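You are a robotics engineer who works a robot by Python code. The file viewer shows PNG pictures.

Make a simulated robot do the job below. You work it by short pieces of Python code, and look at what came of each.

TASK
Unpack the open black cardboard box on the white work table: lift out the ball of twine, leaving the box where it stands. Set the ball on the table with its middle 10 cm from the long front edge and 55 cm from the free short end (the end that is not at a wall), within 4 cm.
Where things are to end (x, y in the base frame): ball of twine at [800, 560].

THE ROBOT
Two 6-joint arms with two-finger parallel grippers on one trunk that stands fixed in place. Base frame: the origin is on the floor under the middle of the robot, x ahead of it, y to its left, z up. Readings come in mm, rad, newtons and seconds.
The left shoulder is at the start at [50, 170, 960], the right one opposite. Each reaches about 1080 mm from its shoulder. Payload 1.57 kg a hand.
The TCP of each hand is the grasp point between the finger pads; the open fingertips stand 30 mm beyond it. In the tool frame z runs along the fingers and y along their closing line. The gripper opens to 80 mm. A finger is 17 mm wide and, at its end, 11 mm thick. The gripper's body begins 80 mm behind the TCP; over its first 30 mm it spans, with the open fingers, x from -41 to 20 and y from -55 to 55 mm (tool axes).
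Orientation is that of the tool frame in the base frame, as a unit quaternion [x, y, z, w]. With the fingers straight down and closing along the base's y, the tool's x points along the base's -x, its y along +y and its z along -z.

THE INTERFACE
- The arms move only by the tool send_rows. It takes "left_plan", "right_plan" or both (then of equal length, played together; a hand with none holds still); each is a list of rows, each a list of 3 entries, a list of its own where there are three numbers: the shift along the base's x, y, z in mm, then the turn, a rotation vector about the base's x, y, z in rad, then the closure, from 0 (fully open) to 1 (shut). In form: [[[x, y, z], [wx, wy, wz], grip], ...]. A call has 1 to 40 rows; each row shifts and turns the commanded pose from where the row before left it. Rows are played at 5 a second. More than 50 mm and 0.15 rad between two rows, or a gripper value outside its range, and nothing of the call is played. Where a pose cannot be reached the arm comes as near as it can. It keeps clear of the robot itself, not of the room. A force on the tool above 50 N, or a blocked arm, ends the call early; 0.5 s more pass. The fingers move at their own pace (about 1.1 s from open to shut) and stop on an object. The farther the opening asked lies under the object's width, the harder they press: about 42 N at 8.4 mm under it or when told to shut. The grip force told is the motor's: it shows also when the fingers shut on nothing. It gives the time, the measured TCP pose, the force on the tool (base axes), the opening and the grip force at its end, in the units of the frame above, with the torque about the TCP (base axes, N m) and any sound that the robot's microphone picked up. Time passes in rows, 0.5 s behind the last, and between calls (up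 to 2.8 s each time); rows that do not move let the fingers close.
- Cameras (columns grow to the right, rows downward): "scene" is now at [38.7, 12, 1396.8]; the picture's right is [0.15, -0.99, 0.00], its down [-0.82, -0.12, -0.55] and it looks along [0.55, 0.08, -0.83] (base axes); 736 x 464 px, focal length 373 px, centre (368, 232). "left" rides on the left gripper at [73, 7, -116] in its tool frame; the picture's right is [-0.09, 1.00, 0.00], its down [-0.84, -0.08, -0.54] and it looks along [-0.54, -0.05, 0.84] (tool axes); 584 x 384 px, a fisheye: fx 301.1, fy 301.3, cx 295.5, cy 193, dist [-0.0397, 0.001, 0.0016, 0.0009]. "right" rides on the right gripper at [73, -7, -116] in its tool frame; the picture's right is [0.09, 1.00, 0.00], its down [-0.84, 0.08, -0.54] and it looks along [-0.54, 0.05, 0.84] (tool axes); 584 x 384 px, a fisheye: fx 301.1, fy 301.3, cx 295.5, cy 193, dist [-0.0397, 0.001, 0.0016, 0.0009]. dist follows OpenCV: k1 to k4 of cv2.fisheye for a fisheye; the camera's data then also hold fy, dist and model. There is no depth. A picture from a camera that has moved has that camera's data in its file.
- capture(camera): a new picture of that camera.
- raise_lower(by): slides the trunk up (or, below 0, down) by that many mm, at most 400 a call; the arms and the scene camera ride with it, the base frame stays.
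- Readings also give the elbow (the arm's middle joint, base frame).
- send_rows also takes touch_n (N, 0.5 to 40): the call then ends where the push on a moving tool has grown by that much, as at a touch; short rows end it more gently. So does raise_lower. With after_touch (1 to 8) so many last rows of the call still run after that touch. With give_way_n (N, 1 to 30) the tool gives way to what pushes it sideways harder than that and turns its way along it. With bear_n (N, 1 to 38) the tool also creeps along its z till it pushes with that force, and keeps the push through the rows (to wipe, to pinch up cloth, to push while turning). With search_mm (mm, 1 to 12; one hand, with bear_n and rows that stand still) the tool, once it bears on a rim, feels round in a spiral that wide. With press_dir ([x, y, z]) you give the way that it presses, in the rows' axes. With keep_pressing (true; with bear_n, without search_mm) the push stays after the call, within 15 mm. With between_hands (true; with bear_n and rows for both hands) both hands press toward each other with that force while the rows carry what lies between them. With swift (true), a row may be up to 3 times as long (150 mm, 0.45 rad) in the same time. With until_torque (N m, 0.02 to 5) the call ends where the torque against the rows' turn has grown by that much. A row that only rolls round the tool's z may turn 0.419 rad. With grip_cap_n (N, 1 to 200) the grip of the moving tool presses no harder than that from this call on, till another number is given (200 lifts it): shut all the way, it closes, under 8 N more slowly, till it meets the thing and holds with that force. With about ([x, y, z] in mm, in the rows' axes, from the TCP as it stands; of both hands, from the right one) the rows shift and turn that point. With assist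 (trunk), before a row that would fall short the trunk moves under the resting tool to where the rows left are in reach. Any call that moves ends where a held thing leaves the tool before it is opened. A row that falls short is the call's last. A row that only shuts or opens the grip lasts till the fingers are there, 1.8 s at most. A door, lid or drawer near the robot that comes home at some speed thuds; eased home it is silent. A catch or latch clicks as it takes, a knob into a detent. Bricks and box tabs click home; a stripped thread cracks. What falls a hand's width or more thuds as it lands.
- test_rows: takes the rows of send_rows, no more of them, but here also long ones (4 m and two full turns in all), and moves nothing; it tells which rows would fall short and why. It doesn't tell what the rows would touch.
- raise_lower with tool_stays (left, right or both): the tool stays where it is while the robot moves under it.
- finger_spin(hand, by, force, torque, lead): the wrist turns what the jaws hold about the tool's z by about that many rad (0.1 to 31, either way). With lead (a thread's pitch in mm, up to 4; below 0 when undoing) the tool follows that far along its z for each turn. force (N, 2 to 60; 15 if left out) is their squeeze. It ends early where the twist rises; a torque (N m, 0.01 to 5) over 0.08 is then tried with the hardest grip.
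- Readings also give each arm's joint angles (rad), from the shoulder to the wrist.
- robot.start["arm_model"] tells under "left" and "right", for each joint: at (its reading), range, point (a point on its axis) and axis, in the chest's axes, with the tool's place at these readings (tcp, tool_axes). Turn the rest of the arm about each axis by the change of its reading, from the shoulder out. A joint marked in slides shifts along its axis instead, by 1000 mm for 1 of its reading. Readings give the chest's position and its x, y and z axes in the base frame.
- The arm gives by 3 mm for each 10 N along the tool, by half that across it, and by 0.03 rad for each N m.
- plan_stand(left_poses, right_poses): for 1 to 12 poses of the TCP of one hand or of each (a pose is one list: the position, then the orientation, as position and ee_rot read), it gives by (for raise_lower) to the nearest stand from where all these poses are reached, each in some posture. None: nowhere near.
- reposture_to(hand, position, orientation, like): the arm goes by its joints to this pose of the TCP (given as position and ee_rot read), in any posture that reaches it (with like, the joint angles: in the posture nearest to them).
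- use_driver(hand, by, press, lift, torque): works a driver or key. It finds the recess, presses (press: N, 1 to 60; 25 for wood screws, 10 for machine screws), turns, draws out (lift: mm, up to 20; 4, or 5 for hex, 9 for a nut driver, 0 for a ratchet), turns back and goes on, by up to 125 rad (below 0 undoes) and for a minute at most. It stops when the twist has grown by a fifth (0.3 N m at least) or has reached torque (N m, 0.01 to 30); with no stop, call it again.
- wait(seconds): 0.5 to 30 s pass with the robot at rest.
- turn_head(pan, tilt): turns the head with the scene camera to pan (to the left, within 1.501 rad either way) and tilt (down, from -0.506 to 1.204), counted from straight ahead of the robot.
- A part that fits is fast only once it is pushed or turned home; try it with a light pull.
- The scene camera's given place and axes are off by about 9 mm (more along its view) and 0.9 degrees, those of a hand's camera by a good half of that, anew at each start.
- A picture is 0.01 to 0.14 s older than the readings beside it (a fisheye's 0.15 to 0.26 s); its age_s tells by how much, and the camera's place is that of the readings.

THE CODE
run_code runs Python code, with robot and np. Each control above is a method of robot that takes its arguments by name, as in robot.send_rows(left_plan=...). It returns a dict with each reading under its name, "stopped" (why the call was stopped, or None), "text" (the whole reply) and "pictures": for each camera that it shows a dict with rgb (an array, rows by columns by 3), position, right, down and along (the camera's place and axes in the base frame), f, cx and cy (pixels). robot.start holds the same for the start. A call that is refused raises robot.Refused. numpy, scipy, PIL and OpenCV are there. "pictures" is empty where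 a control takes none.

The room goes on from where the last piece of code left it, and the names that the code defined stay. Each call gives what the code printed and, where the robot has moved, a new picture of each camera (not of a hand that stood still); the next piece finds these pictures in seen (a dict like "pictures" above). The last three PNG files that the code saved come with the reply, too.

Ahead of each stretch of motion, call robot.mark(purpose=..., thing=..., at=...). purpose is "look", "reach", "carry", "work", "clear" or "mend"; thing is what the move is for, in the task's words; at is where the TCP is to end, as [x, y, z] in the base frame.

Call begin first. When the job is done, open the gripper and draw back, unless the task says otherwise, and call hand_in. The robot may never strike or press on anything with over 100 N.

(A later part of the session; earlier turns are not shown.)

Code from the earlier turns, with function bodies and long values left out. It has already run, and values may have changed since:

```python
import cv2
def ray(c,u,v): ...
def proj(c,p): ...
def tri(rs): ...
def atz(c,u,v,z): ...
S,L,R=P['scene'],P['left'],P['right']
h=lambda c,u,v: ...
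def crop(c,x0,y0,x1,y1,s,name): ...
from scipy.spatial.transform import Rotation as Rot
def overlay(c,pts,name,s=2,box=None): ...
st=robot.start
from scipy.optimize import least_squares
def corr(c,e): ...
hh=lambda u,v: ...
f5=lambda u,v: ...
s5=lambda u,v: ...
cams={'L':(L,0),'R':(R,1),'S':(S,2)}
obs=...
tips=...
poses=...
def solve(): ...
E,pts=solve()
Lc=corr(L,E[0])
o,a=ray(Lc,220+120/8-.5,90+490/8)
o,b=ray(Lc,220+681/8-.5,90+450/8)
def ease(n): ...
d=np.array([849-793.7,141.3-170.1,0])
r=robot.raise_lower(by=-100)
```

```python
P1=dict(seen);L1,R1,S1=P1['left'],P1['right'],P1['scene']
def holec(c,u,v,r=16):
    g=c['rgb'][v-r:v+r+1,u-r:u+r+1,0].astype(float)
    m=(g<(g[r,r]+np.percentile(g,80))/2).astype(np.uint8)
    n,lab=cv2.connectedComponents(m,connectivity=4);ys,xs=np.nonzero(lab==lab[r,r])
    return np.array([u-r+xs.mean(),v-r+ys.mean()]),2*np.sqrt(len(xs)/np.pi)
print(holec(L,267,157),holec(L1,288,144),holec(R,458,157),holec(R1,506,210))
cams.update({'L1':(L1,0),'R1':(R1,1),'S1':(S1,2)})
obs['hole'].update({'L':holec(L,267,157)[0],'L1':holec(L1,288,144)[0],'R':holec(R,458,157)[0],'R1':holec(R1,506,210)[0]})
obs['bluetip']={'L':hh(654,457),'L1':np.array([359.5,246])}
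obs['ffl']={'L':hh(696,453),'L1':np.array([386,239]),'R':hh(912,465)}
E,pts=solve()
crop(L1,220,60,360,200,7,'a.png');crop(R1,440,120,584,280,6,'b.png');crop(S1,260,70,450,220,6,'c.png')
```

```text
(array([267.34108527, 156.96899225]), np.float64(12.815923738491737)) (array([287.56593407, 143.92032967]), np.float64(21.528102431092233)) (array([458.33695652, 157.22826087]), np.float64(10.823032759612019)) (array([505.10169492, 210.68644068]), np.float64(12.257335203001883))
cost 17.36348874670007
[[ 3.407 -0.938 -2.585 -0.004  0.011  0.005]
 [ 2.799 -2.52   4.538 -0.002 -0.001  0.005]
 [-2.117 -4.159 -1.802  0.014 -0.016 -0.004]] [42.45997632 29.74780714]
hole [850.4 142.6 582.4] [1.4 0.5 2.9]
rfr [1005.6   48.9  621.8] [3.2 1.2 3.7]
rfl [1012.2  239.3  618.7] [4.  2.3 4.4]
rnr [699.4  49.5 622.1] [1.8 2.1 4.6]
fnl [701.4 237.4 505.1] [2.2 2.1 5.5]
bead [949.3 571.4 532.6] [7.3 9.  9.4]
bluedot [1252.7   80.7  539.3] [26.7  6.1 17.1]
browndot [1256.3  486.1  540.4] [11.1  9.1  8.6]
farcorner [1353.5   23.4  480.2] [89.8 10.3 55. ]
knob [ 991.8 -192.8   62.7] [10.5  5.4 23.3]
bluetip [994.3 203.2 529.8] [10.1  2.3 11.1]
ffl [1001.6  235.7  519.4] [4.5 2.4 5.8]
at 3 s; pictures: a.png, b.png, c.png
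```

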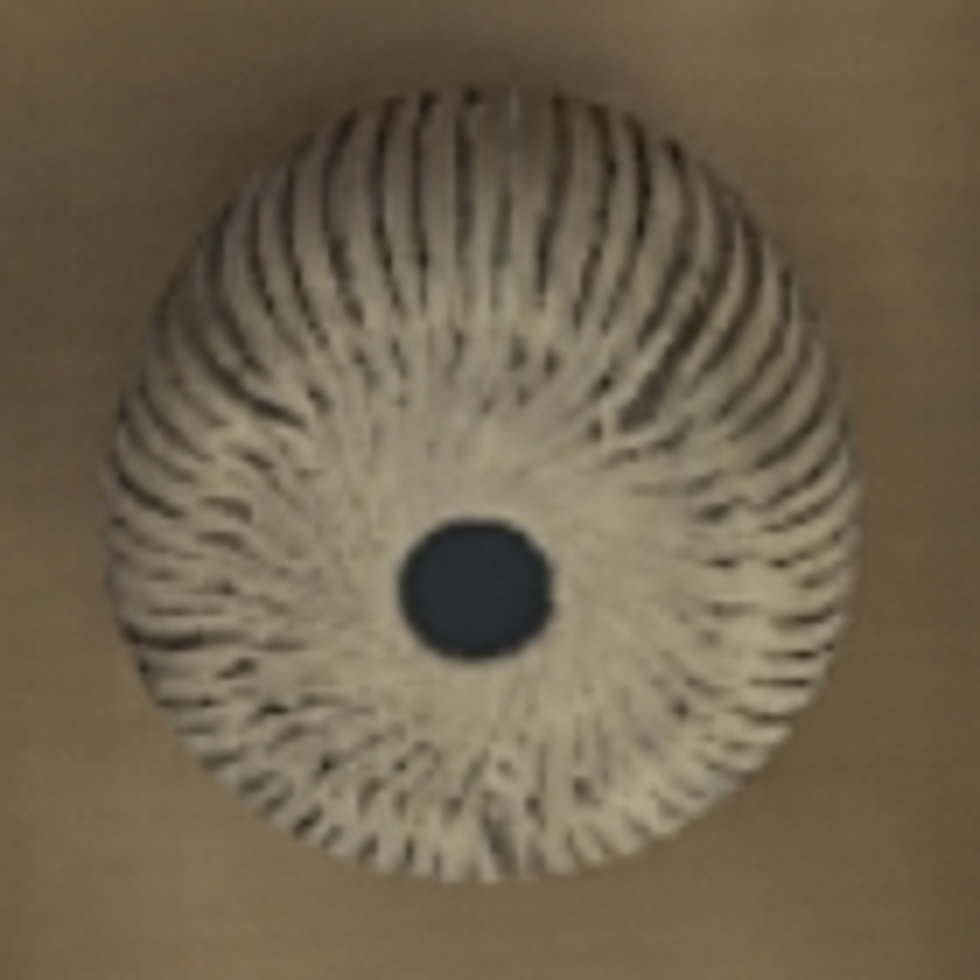

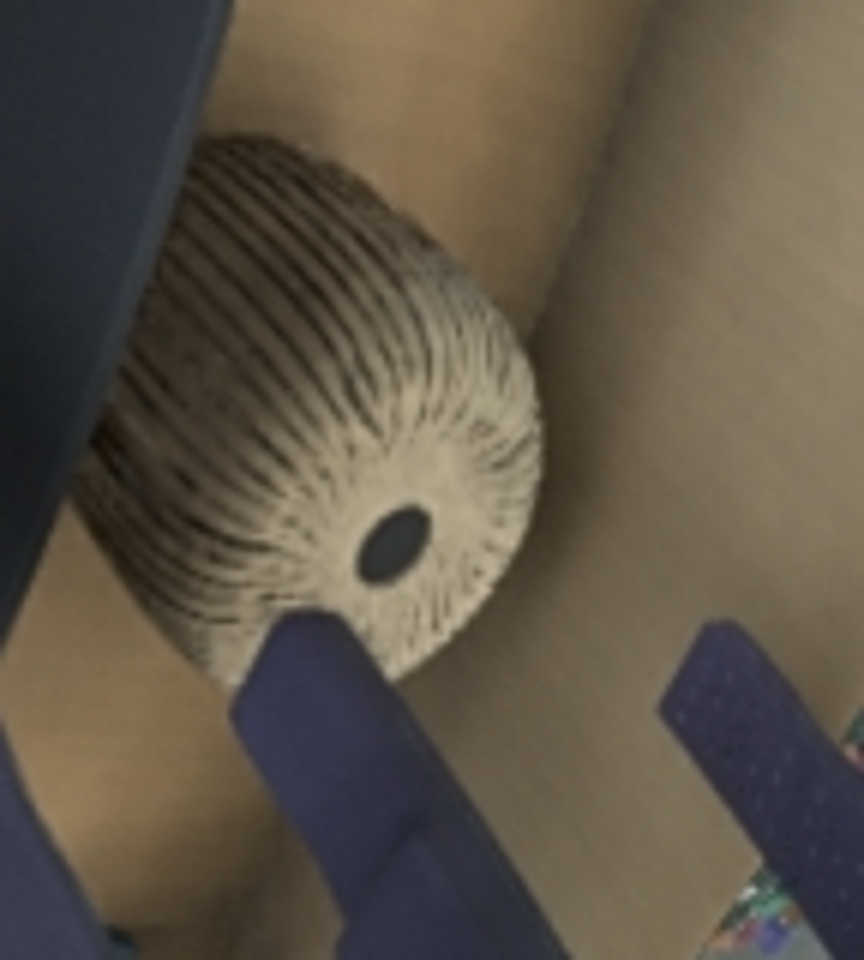

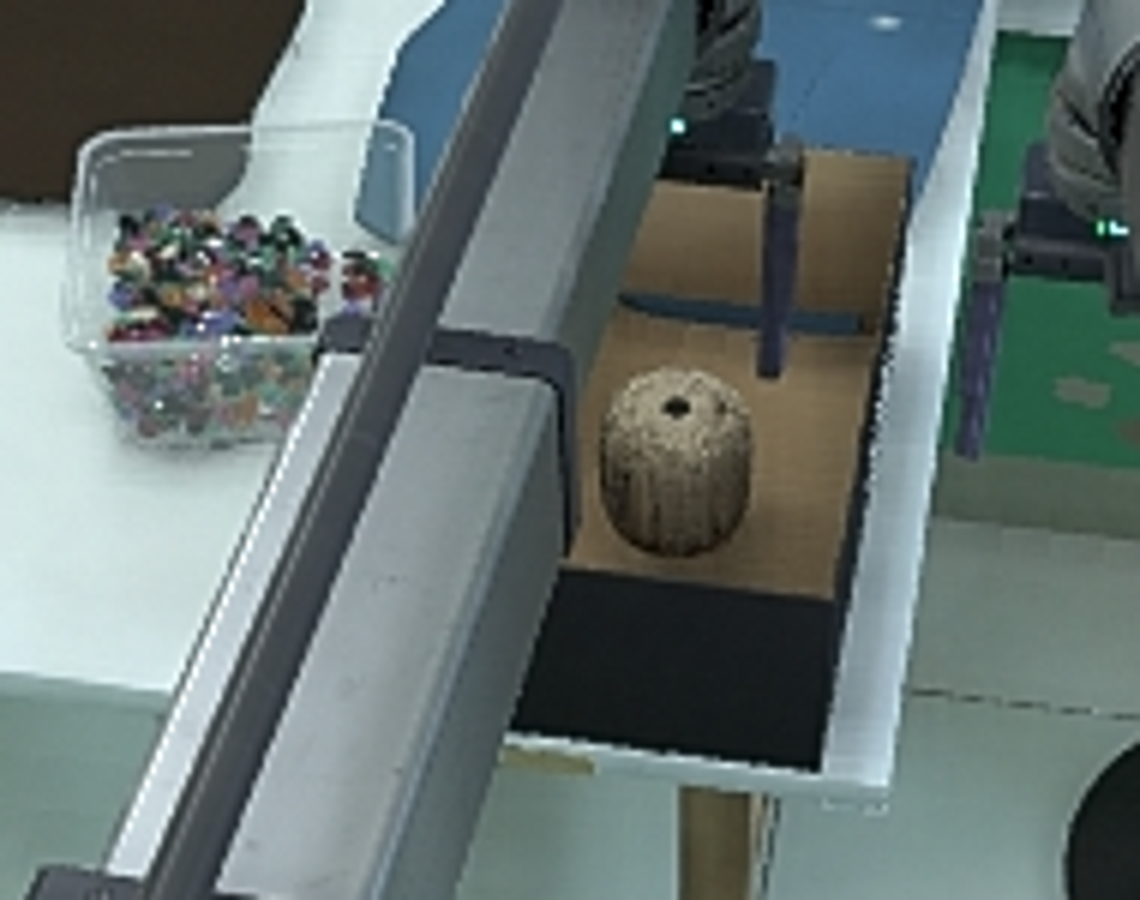

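```python
cv=lambda x0,y0,s,l:[np.array([x0+(u+.5)/s-.5,y0+(v+.5)/s-.5]) for u,v in l]
sil={'L':cv(220,90,8,[(120,490),(681,450),(410,135),(400,745),(185,265),(600,215),(170,650),(600,665)]),
'R':cv(400,95,8,[(100,350),(320,117),(648,440),(400,694),(200,570),(540,220),(160,195),(590,600)]),
'L1':cv(220,60,7,[(102,510),(861,490),(490,87),(480,883),(225,205),(760,225),(190,735),(760,765)]),
'R1':cv(440,120,6,[(250,135),(420,225),(543,440),(480,610),(150,615),(80,510)])}
def sres(x):
    cx_,cy_,zt,H,Rr,n=x;r=[]
    for k,us in sil.items():
        c=corr(cams[k][0],E[cams[k][1]])
        for u in us:
            o,d=ray(c,*u);t=np.linspace(120,420,1500);p=o+t[:,None]*d
            f=((np.hypot(p[:,0]-cx_,p[:,1]-cy_)/Rr)**n+(abs(p[:,2]-(zt-H/2))/(H/2))**n)**(1/n)
            r.append((f.min()-1)*Rr)
    r.append(zt-582.4)
    return r
s=least_squares(sres,[850,142,582,75,37,3]);print(s.x.round(1),np.round(s.fun,1))
Rc=corr(R1,E[1]);Sc=corr(S1,E[2])
for z in(495,505,515):print(z,atz(Rc,372,10,z),atz(Rc,345,200,z),atz(corr(R,E[1]),352.5,5,z),atz(Sc,260+890/6,70+790/6,z),atz(Sc,260,70+675/6,z))
```

```text
[850.3 143.1 583.   73.3  37.7   4.9] [-0.3  0.5 -0.8 -0.3  0.1 -0.6  1.  -0.   0.3  0.7 -0.4 -0.8  0.1  1.4
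  0.4 -0.4 -0.2 -0.3 -1.1  0.3 -0.4 -0.4 -0.9 -0.  -0.1  0.6  0.4  1.6
  0.1  0.1  0.6]
495 [719.4  12.4 495. ] [909.1  17.2 495. ] [709.4  13.5 495. ] [703.8  18.2 495. ] [709.2 449.3 495. ]
505 [720.2   9.9 505. ] [902.5  14.6 505. ] [710.2  11.7 505. ] [695.5  18.1 505. ] [700.9 443.9 505. ]
515 [721.    7.5 515. ] [895.8  12.  515. ] [711.1   9.9 515. ] [687.3  18.1 515. ] [692.6 438.5 515. ]
at 3 s; pictures: none, as the robot has not moved
```

```python
robot.mark(purpose='reach',thing='ball of twine',at=[850,143,555])
r=robot.send_rows(left_plan=[[[1.5,1.8,0],[0,0,0],0]]);print(r['left_position'])
r=robot.raise_lower(by=-83,touch_n=6);print(r['text'])
```

```text
[851.6, 142.4, 638.1]
t: 9.6
left_position: [851.2, 141.8, 553.9]
left_ee_rot: [0.0, 1.0, 0.0, -0.001]
left_contact_force: [-0.1, -0.1, 0.2]
left_wrist_torque: [-0.06, 0.01, -0.02]
left_opening: 79.8
left_gripper_force: 0.0
left_joint angles: [-0.035, 0.0, 0.19, 0.211, 0.0, -1.573, 0.035]
left_elbow: [751.0, 147.7, 776.4]
right_position: [811.5, -46.7, 555.3]
right_ee_rot: [0.001, 1.0, -0.001, -0.001]
right_contact_force: [-0.8, 1.0, 0.1]
right_wrist_torque: [0.02, 0.03, 0.02]
right_opening: 80.2
right_gripper_force: 0.0
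right_joint angles: [-0.161, 0.0, 0.183, 0.187, 0.0, -1.571, 0.162]
right_elbow: [712.3, -61.0, 774.8]
trunk travel left (down, up): [-282.0, 688.0]
chest position: [1.4, 0.2, 776.2]
chest axes: [[1.0, 0.0, -0.0011], [0.0, 1.0, -0.0001], [0.0011, 0.0001, 1.0]]
head pan, tilt: [0.15, 0.983]
at 10 s; pictures: scene, right, left
```

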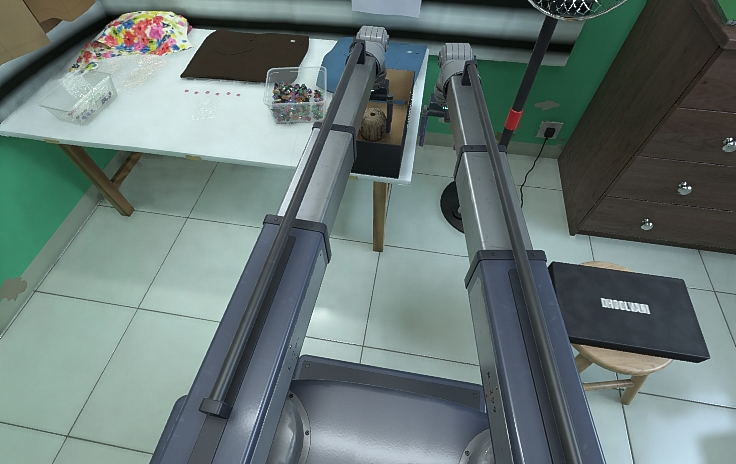

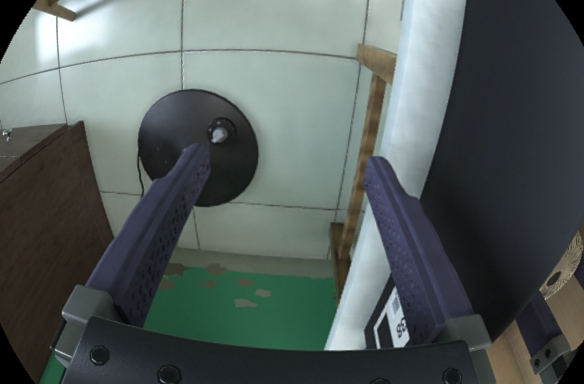

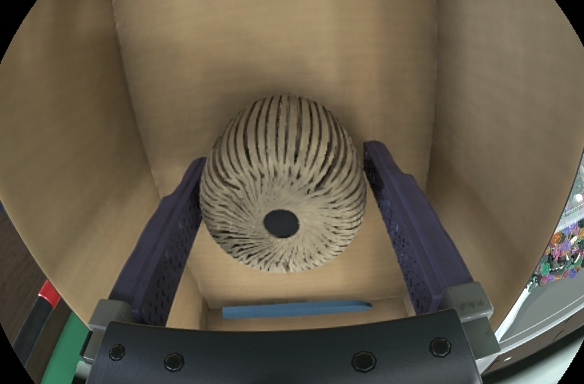

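```python
r=robot.send_rows(left_plan=[[[0,0,0],[0,0,0],1]],grip_cap_n=20);print(r['left_position'],r['left_opening'],r['left_gripper_force'],r['left_contact_force'])
if 60<r['left_opening']<78.5 and r['left_gripper_force']>10:
    robot.mark(purpose='carry',thing='ball of twine',at=[800,560,552])
    r=robot.raise_lower(by=150);print(r['text'])
    d=np.array([800,560,0])-np.array(r['left_position'])*[1,1,0]
    for yaw in (0,0.48):
        rows=[[(d*w).tolist(),[0,0,yaw*w],1] for w in ease(15)]
        print(yaw,robot.test_rows(left_plan=rows)['text'])
```

```text
[849.7, 142.4, 555.2] 71.7 19.6 [0.3, 0.0, 0.5]
t: 13.2
left_position: [850.8, 142.6, 705.0]
left_ee_rot: [0.001, 1.0, 0.0, 0.0]
left_contact_force: [0.5, 0.6, -1.0]
left_wrist_torque: [-0.02, 0.0, 0.0]
left_opening: 71.7
left_gripper_force: 19.7
left_joint angles: [-0.035, 0.0, 0.19, 0.211, 0.0, -1.573, 0.035]
left_elbow: [751.5, 144.2, 929.6]
right_position: [811.7, -46.8, 704.8]
right_ee_rot: [0.001, 1.0, -0.001, -0.001]
right_contact_force: [0.3, -0.2, -1.3]
right_wrist_torque: [0.01, -0.04, -0.02]
right_opening: 80.2
right_gripper_force: 0.1
right_joint angles: [-0.161, 0.0, 0.183, 0.187, 0.0, -1.571, 0.161]
right_elbow: [712.2, -62.0, 927.0]
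trunk travel left (down, up): [-432.0, 538.0]
chest position: [0.3, 0.2, 926.2]
chest axes: [[1.0, 0.0, -0.0011], [0.0, 1.0, -0.0002], [0.0011, 0.0002, 1.0]]
head pan, tilt: [0.15, 0.983]
0 every row is in reach
0.48 every row is in reach
at 13 s; pictures: scene, right, left
```

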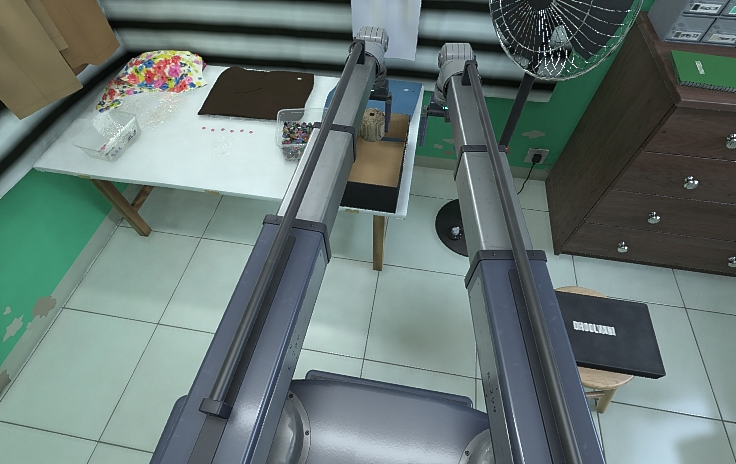

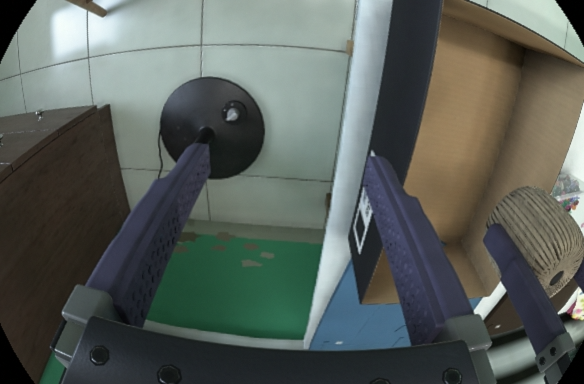

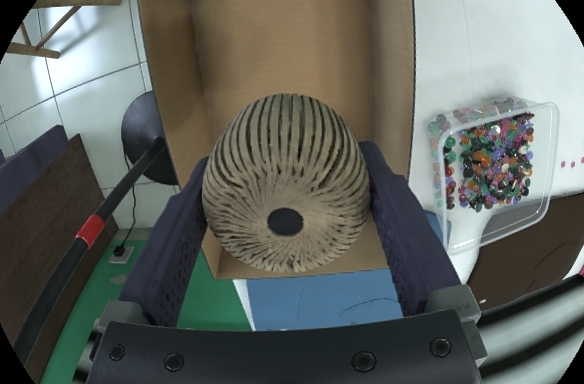

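```python
robot.mark(purpose='carry',thing='ball of twine',at=[800,560,552])
r=robot.send_rows(left_plan=[[(d*w).tolist(),[0,0,0],1] for w in ease(15)]);print(r['text'])
```

```text
t: 17.1
left_position: [800.1, 559.7, 705.7]
left_ee_rot: [0.001, 1.0, 0.0, 0.0]
left_contact_force: [0.0, -0.3, -0.7]
left_wrist_torque: [0.03, -0.02, -0.02]
left_opening: 71.7
left_gripper_force: 19.3
left_joint angles: [0.48, 0.0, 0.213, 0.232, -0.002, -1.571, -0.48]
left_elbow: [712.0, 512.4, 928.8]
right_position: [811.5, -46.3, 704.9]
right_ee_rot: [0.001, 1.0, -0.002, -0.001]
right_contact_force: [0.5, 0.9, -1.0]
right_wrist_torque: [-0.02, -0.02, 0.0]
right_opening: 80.2
right_gripper_force: 0.0
right_joint angles: [-0.161, 0.0, 0.183, 0.187, 0.0, -1.571, 0.161]
right_elbow: [712.2, -62.0, 927.0]
left joints allow a turn about the tool's z of: [2.443, -3.491]
trunk travel left (down, up): [-432.0, 538.0]
chest position: [2.5, 0.6, 926.3]
chest axes: [[1.0, 0.0, -0.0011], [0.0, 1.0, -0.0008], [0.0011, 0.0008, 1.0]]
head pan, tilt: [0.15, 0.983]
at 17 s; pictures: scene, left
```

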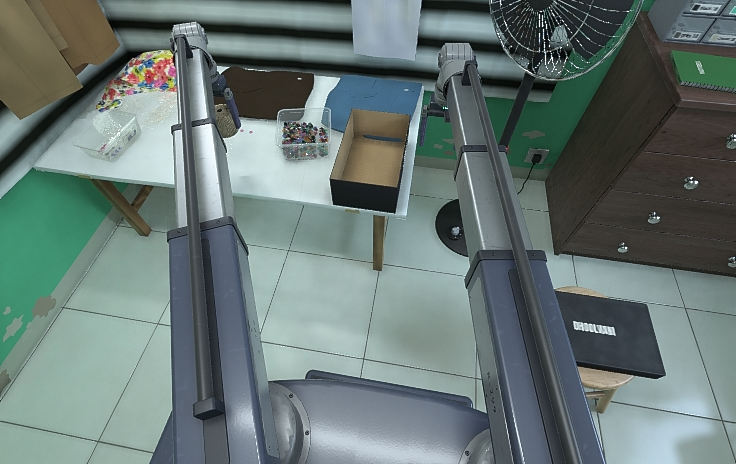

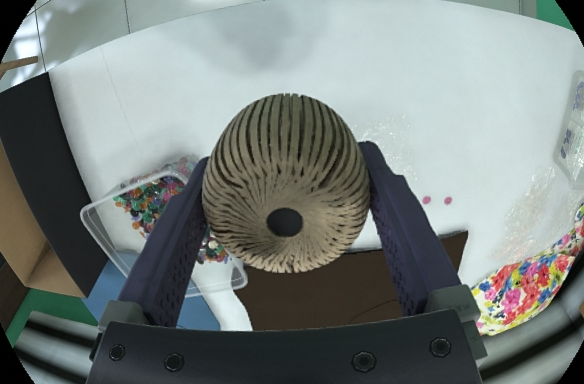

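```python
Lc=corr(seen['left'],E[0]);print('front',atz(Lc,200,13,508),atz(Lc,480,7,508),'glitter',atz(Lc,352,118,508),atz(Lc,412,115,508))
r=robot.raise_lower(by=-138);print(r['left_position'],r['left_contact_force'],r['stopped'])
r=robot.raise_lower(by=-22,touch_n=2.5);print(r['text'])
```

```text
front [700.2 477.3 508. ] [696.6 788.9 508. ] glitter [836.6 626.8 508. ] [835.5 698.9 508. ]
[799.7, 559.7, 567.2] [0.3, -1.2, -0.8] None
t: 21.1
left_position: [800.3, 560.1, 551.0]
left_ee_rot: [0.001, 1.0, 0.0, 0.0]
left_contact_force: [1.0, 0.0, -0.4]
left_wrist_torque: [-0.02, 0.01, -0.01]
left_opening: 71.7
left_gripper_force: 18.5
left_joint angles: [0.48, 0.0, 0.213, 0.232, -0.002, -1.573, -0.48]
left_elbow: [713.4, 513.5, 774.0]
right_position: [810.5, -45.7, 552.6]
right_ee_rot: [0.001, 1.0, -0.001, -0.001]
right_contact_force: [0.0, -0.1, 2.0]
right_wrist_torque: [-0.02, 0.01, -0.04]
right_opening: 80.2
right_gripper_force: 0.1
right_joint angles: [-0.161, 0.0, 0.183, 0.187, 0.0, -1.571, 0.162]
right_elbow: [713.1, -60.2, 771.8]
trunk travel left (down, up): [-278.0, 692.0]
chest position: [0.9, 0.5, 772.8]
chest axes: [[1.0, 0.0, -0.001], [0.0, 1.0, -0.0007], [0.001, 0.0007, 1.0]]
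head pan, tilt: [0.15, 0.983]
stopped: the force on the tool changed by as much as was asked; the commanded pose is now the measured one
at 21 s; pictures: scene, right, left
```

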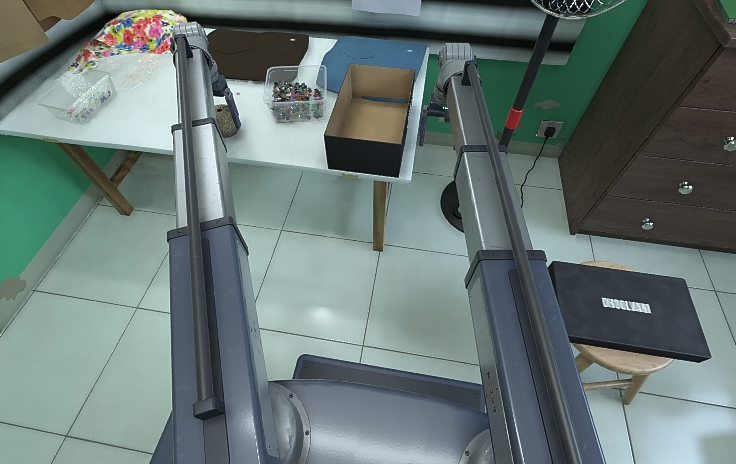

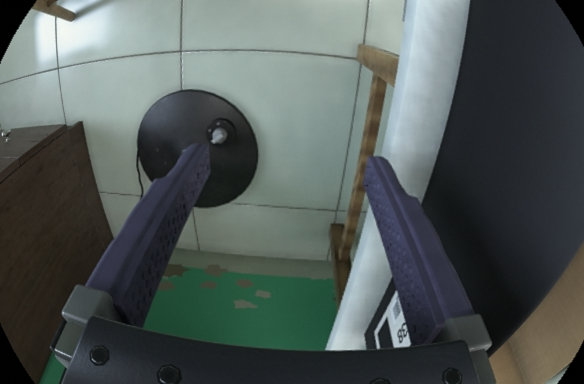

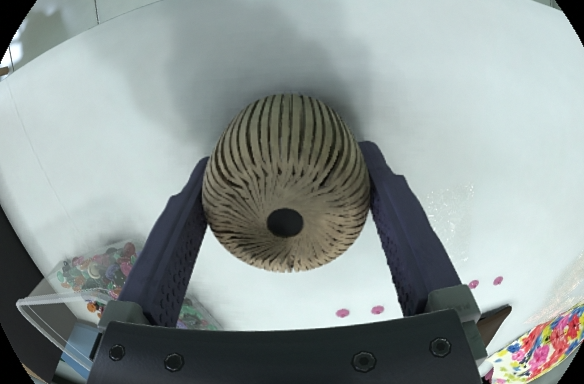

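```python
r=robot.wait(seconds=0.7);print(r['left_position'],r['left_contact_force'],r['right_contact_force'])
```

```text
[799.7, 560.0, 551.6] [0.3, -0.7, -1.4] [0.1, 0.1, -0.4]
at 22 s; pictures: scene
```

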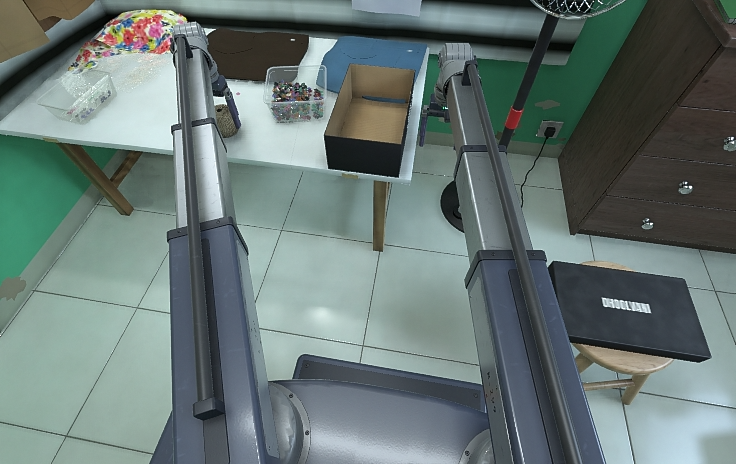

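```python
c=robot.capture(camera='left')['pictures']['left']
print(holec(Lc,285,221,26),holec(c,285,222,26))
cc=corr(c,E[0])
def pink(c,u,v,r=8):
    a=c['rgb'][v-r:v+r+1,u-r:u+r+1].astype(float);w=np.clip(a[...,0]-a[...,1]-10,0,None)
    ys,xs=np.mgrid[-r:r+1,-r:r+1];return u+(w*xs).sum()/w.sum(),v+(w*ys).sum()/w.sum()
print(tri([ray(cc,*pink(c,498,280)),ray(Lc,*pink(Lc,448,200))]))
print(tri([ray(cc,*pink(c,343,313)),ray(corr(L,E[0]),*pink(L,535,184,4))]))
print(tri([ray(cc,*pink(c,377,310)),ray(corr(L,E[0]),*pink(L,547,183,4))]))
```

```text
(array([284.15051311, 222.25997719]), np.float64(33.416030295843605)) (array([283.77473684, 223.65368421]), np.float64(34.77898169151024))
(array([961.1, 768. , 509.3]), [0.1, 0.1])
(array([962.6, 594.2, 512.8]), [0.7, 0.7])
(array([964. , 627.4, 513.5]), [0.8, 0.8])
at 22 s; pictures: none, as the robot has not moved
```

```python
robot.mark(purpose='clear',thing='ball of twine',at=[800,560,700])
r=robot.send_rows(left_plan=[[[0,0,0],[0,0,0],0]]);print(r['text'])
if r['left_opening']>78:
    r=robot.raise_lower(by=150);print(r['text'])
```

```text
t: 22.9
left_position: [799.7, 560.5, 551.8]
left_ee_rot: [0.001, 1.0, -0.001, -0.001]
left_contact_force: [0.6, -0.5, 0.3]
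left_mean force: [0.16, -0.24, -0.44]
left_wrist_torque: [-0.03, 0.02, -0.01]
left_opening: 80.1
left_gripper_force: 0.0
left_joint angles: [0.48, 0.0, 0.213, 0.232, -0.002, -1.573, -0.48]
left_elbow: [712.8, 516.4, 773.0]
right_position: [810.5, -45.9, 552.8]
right_ee_rot: [0.001, 1.0, -0.001, -0.001]
right_contact_force: [0.0, 0.7, 0.1]
right_mean force: [-0.26, -0.04, 0.23]
right_wrist_torque: [0.04, 0.01, 0.01]
right_opening: 80.2
right_gripper_force: 0.1
right_joint angles: [-0.161, 0.0, 0.183, 0.187, 0.0, -1.571, 0.162]
right_elbow: [713.1, -64.2, 774.1]
left joints allow a turn about the tool's z of: [2.443, -3.491]
trunk travel left (down, up): [-278.0, 692.0]
chest position: [0.9, 0.5, 772.9]
chest axes: [[1.0, 0.0, -0.001], [0.0, 1.0, -0.0007], [0.001, 0.0007, 1.0]]
head pan, tilt: [0.15, 0.983]
t: 25.1
left_position: [800.5, 560.5, 700.7]
left_ee_rot: [0.001, 1.0, -0.001, -0.001]
left_contact_force: [0.0, 1.2, 0.1]
left_wrist_torque: [-0.01, -0.01, -0.01]
left_opening: 80.1
left_gripper_force: 0.1
left_joint angles: [0.48, 0.0, 0.213, 0.232, -0.002, -1.573, -0.48]
left_elbow: [711.2, 514.5, 926.0]
right_position: [811.5, -45.8, 701.1]
right_ee_rot: [0.001, 1.0, -0.001, -0.001]
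right_contact_force: [-0.5, 0.0, -0.8]
right_wrist_torque: [0.02, -0.02, -0.02]
right_opening: 80.2
right_gripper_force: 0.0
right_joint angles: [-0.161, 0.0, 0.183, 0.187, 0.0, -1.571, 0.162]
right_elbow: [711.3, -61.4, 925.7]
trunk travel left (down, up): [-428.0, 542.0]
chest position: [0.9, -0.6, 923.4]
chest axes: [[1.0, 0.0, -0.001], [0.0, 1.0, -0.0008], [0.001, 0.0008, 1.0]]
head pan, tilt: [0.15, 0.983]
at 25 s; pictures: scene, right, left
```

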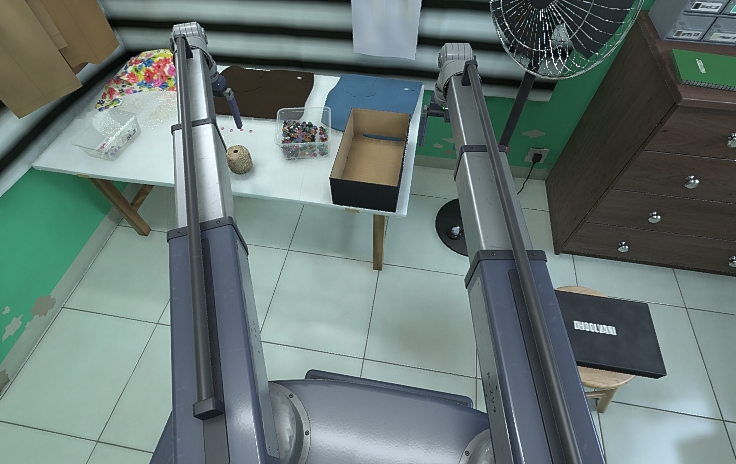

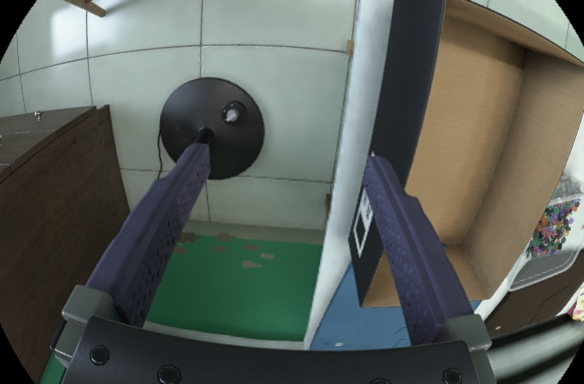

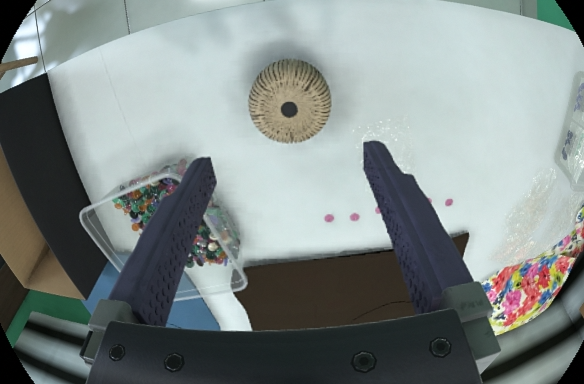

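```python
c=corr(seen['left'],E[0]);print('ball',atz(c,*holec(c,289,109)[0],580),'front edge',atz(c,200,14,508))
s=corr(seen['scene'],E[2]);print('ball (scene)',atz(s,237,151.5,580),'corner',atz(s,406,216,508))
print('box corners predicted from start',proj(s,pts['rfr']),proj(s,pts['rfl']),proj(s,pts['rnr']))
overlay(s,[pts['rfr'],pts['rfl'],pts['rnr']],'a.png',4,(200,70,450,230))
```

```text
ball [798.5 562.5 580. ] front edge [701.8 480.  508. ]
ball (scene) [799.7 546.5 580. ] corner [691.2  20.  508. ]
box corners predicted from start [410.07209063 112.23820102] [350.00895831 105.97184263] [398.36337042 186.05666187]
at 25 s; pictures: a.png
```

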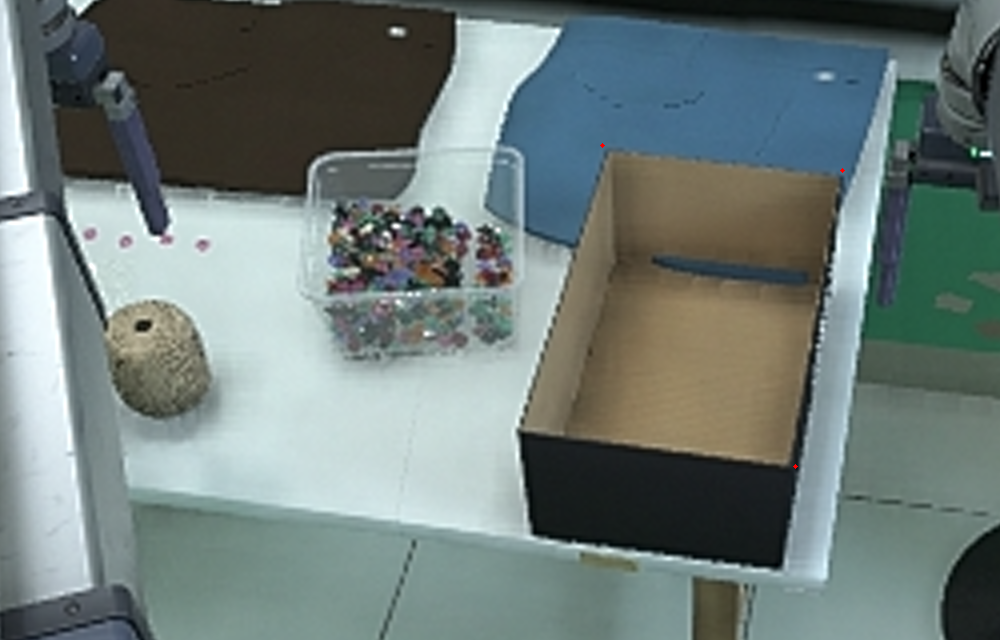

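Request:
hand_in()

```text
Handed in.
```

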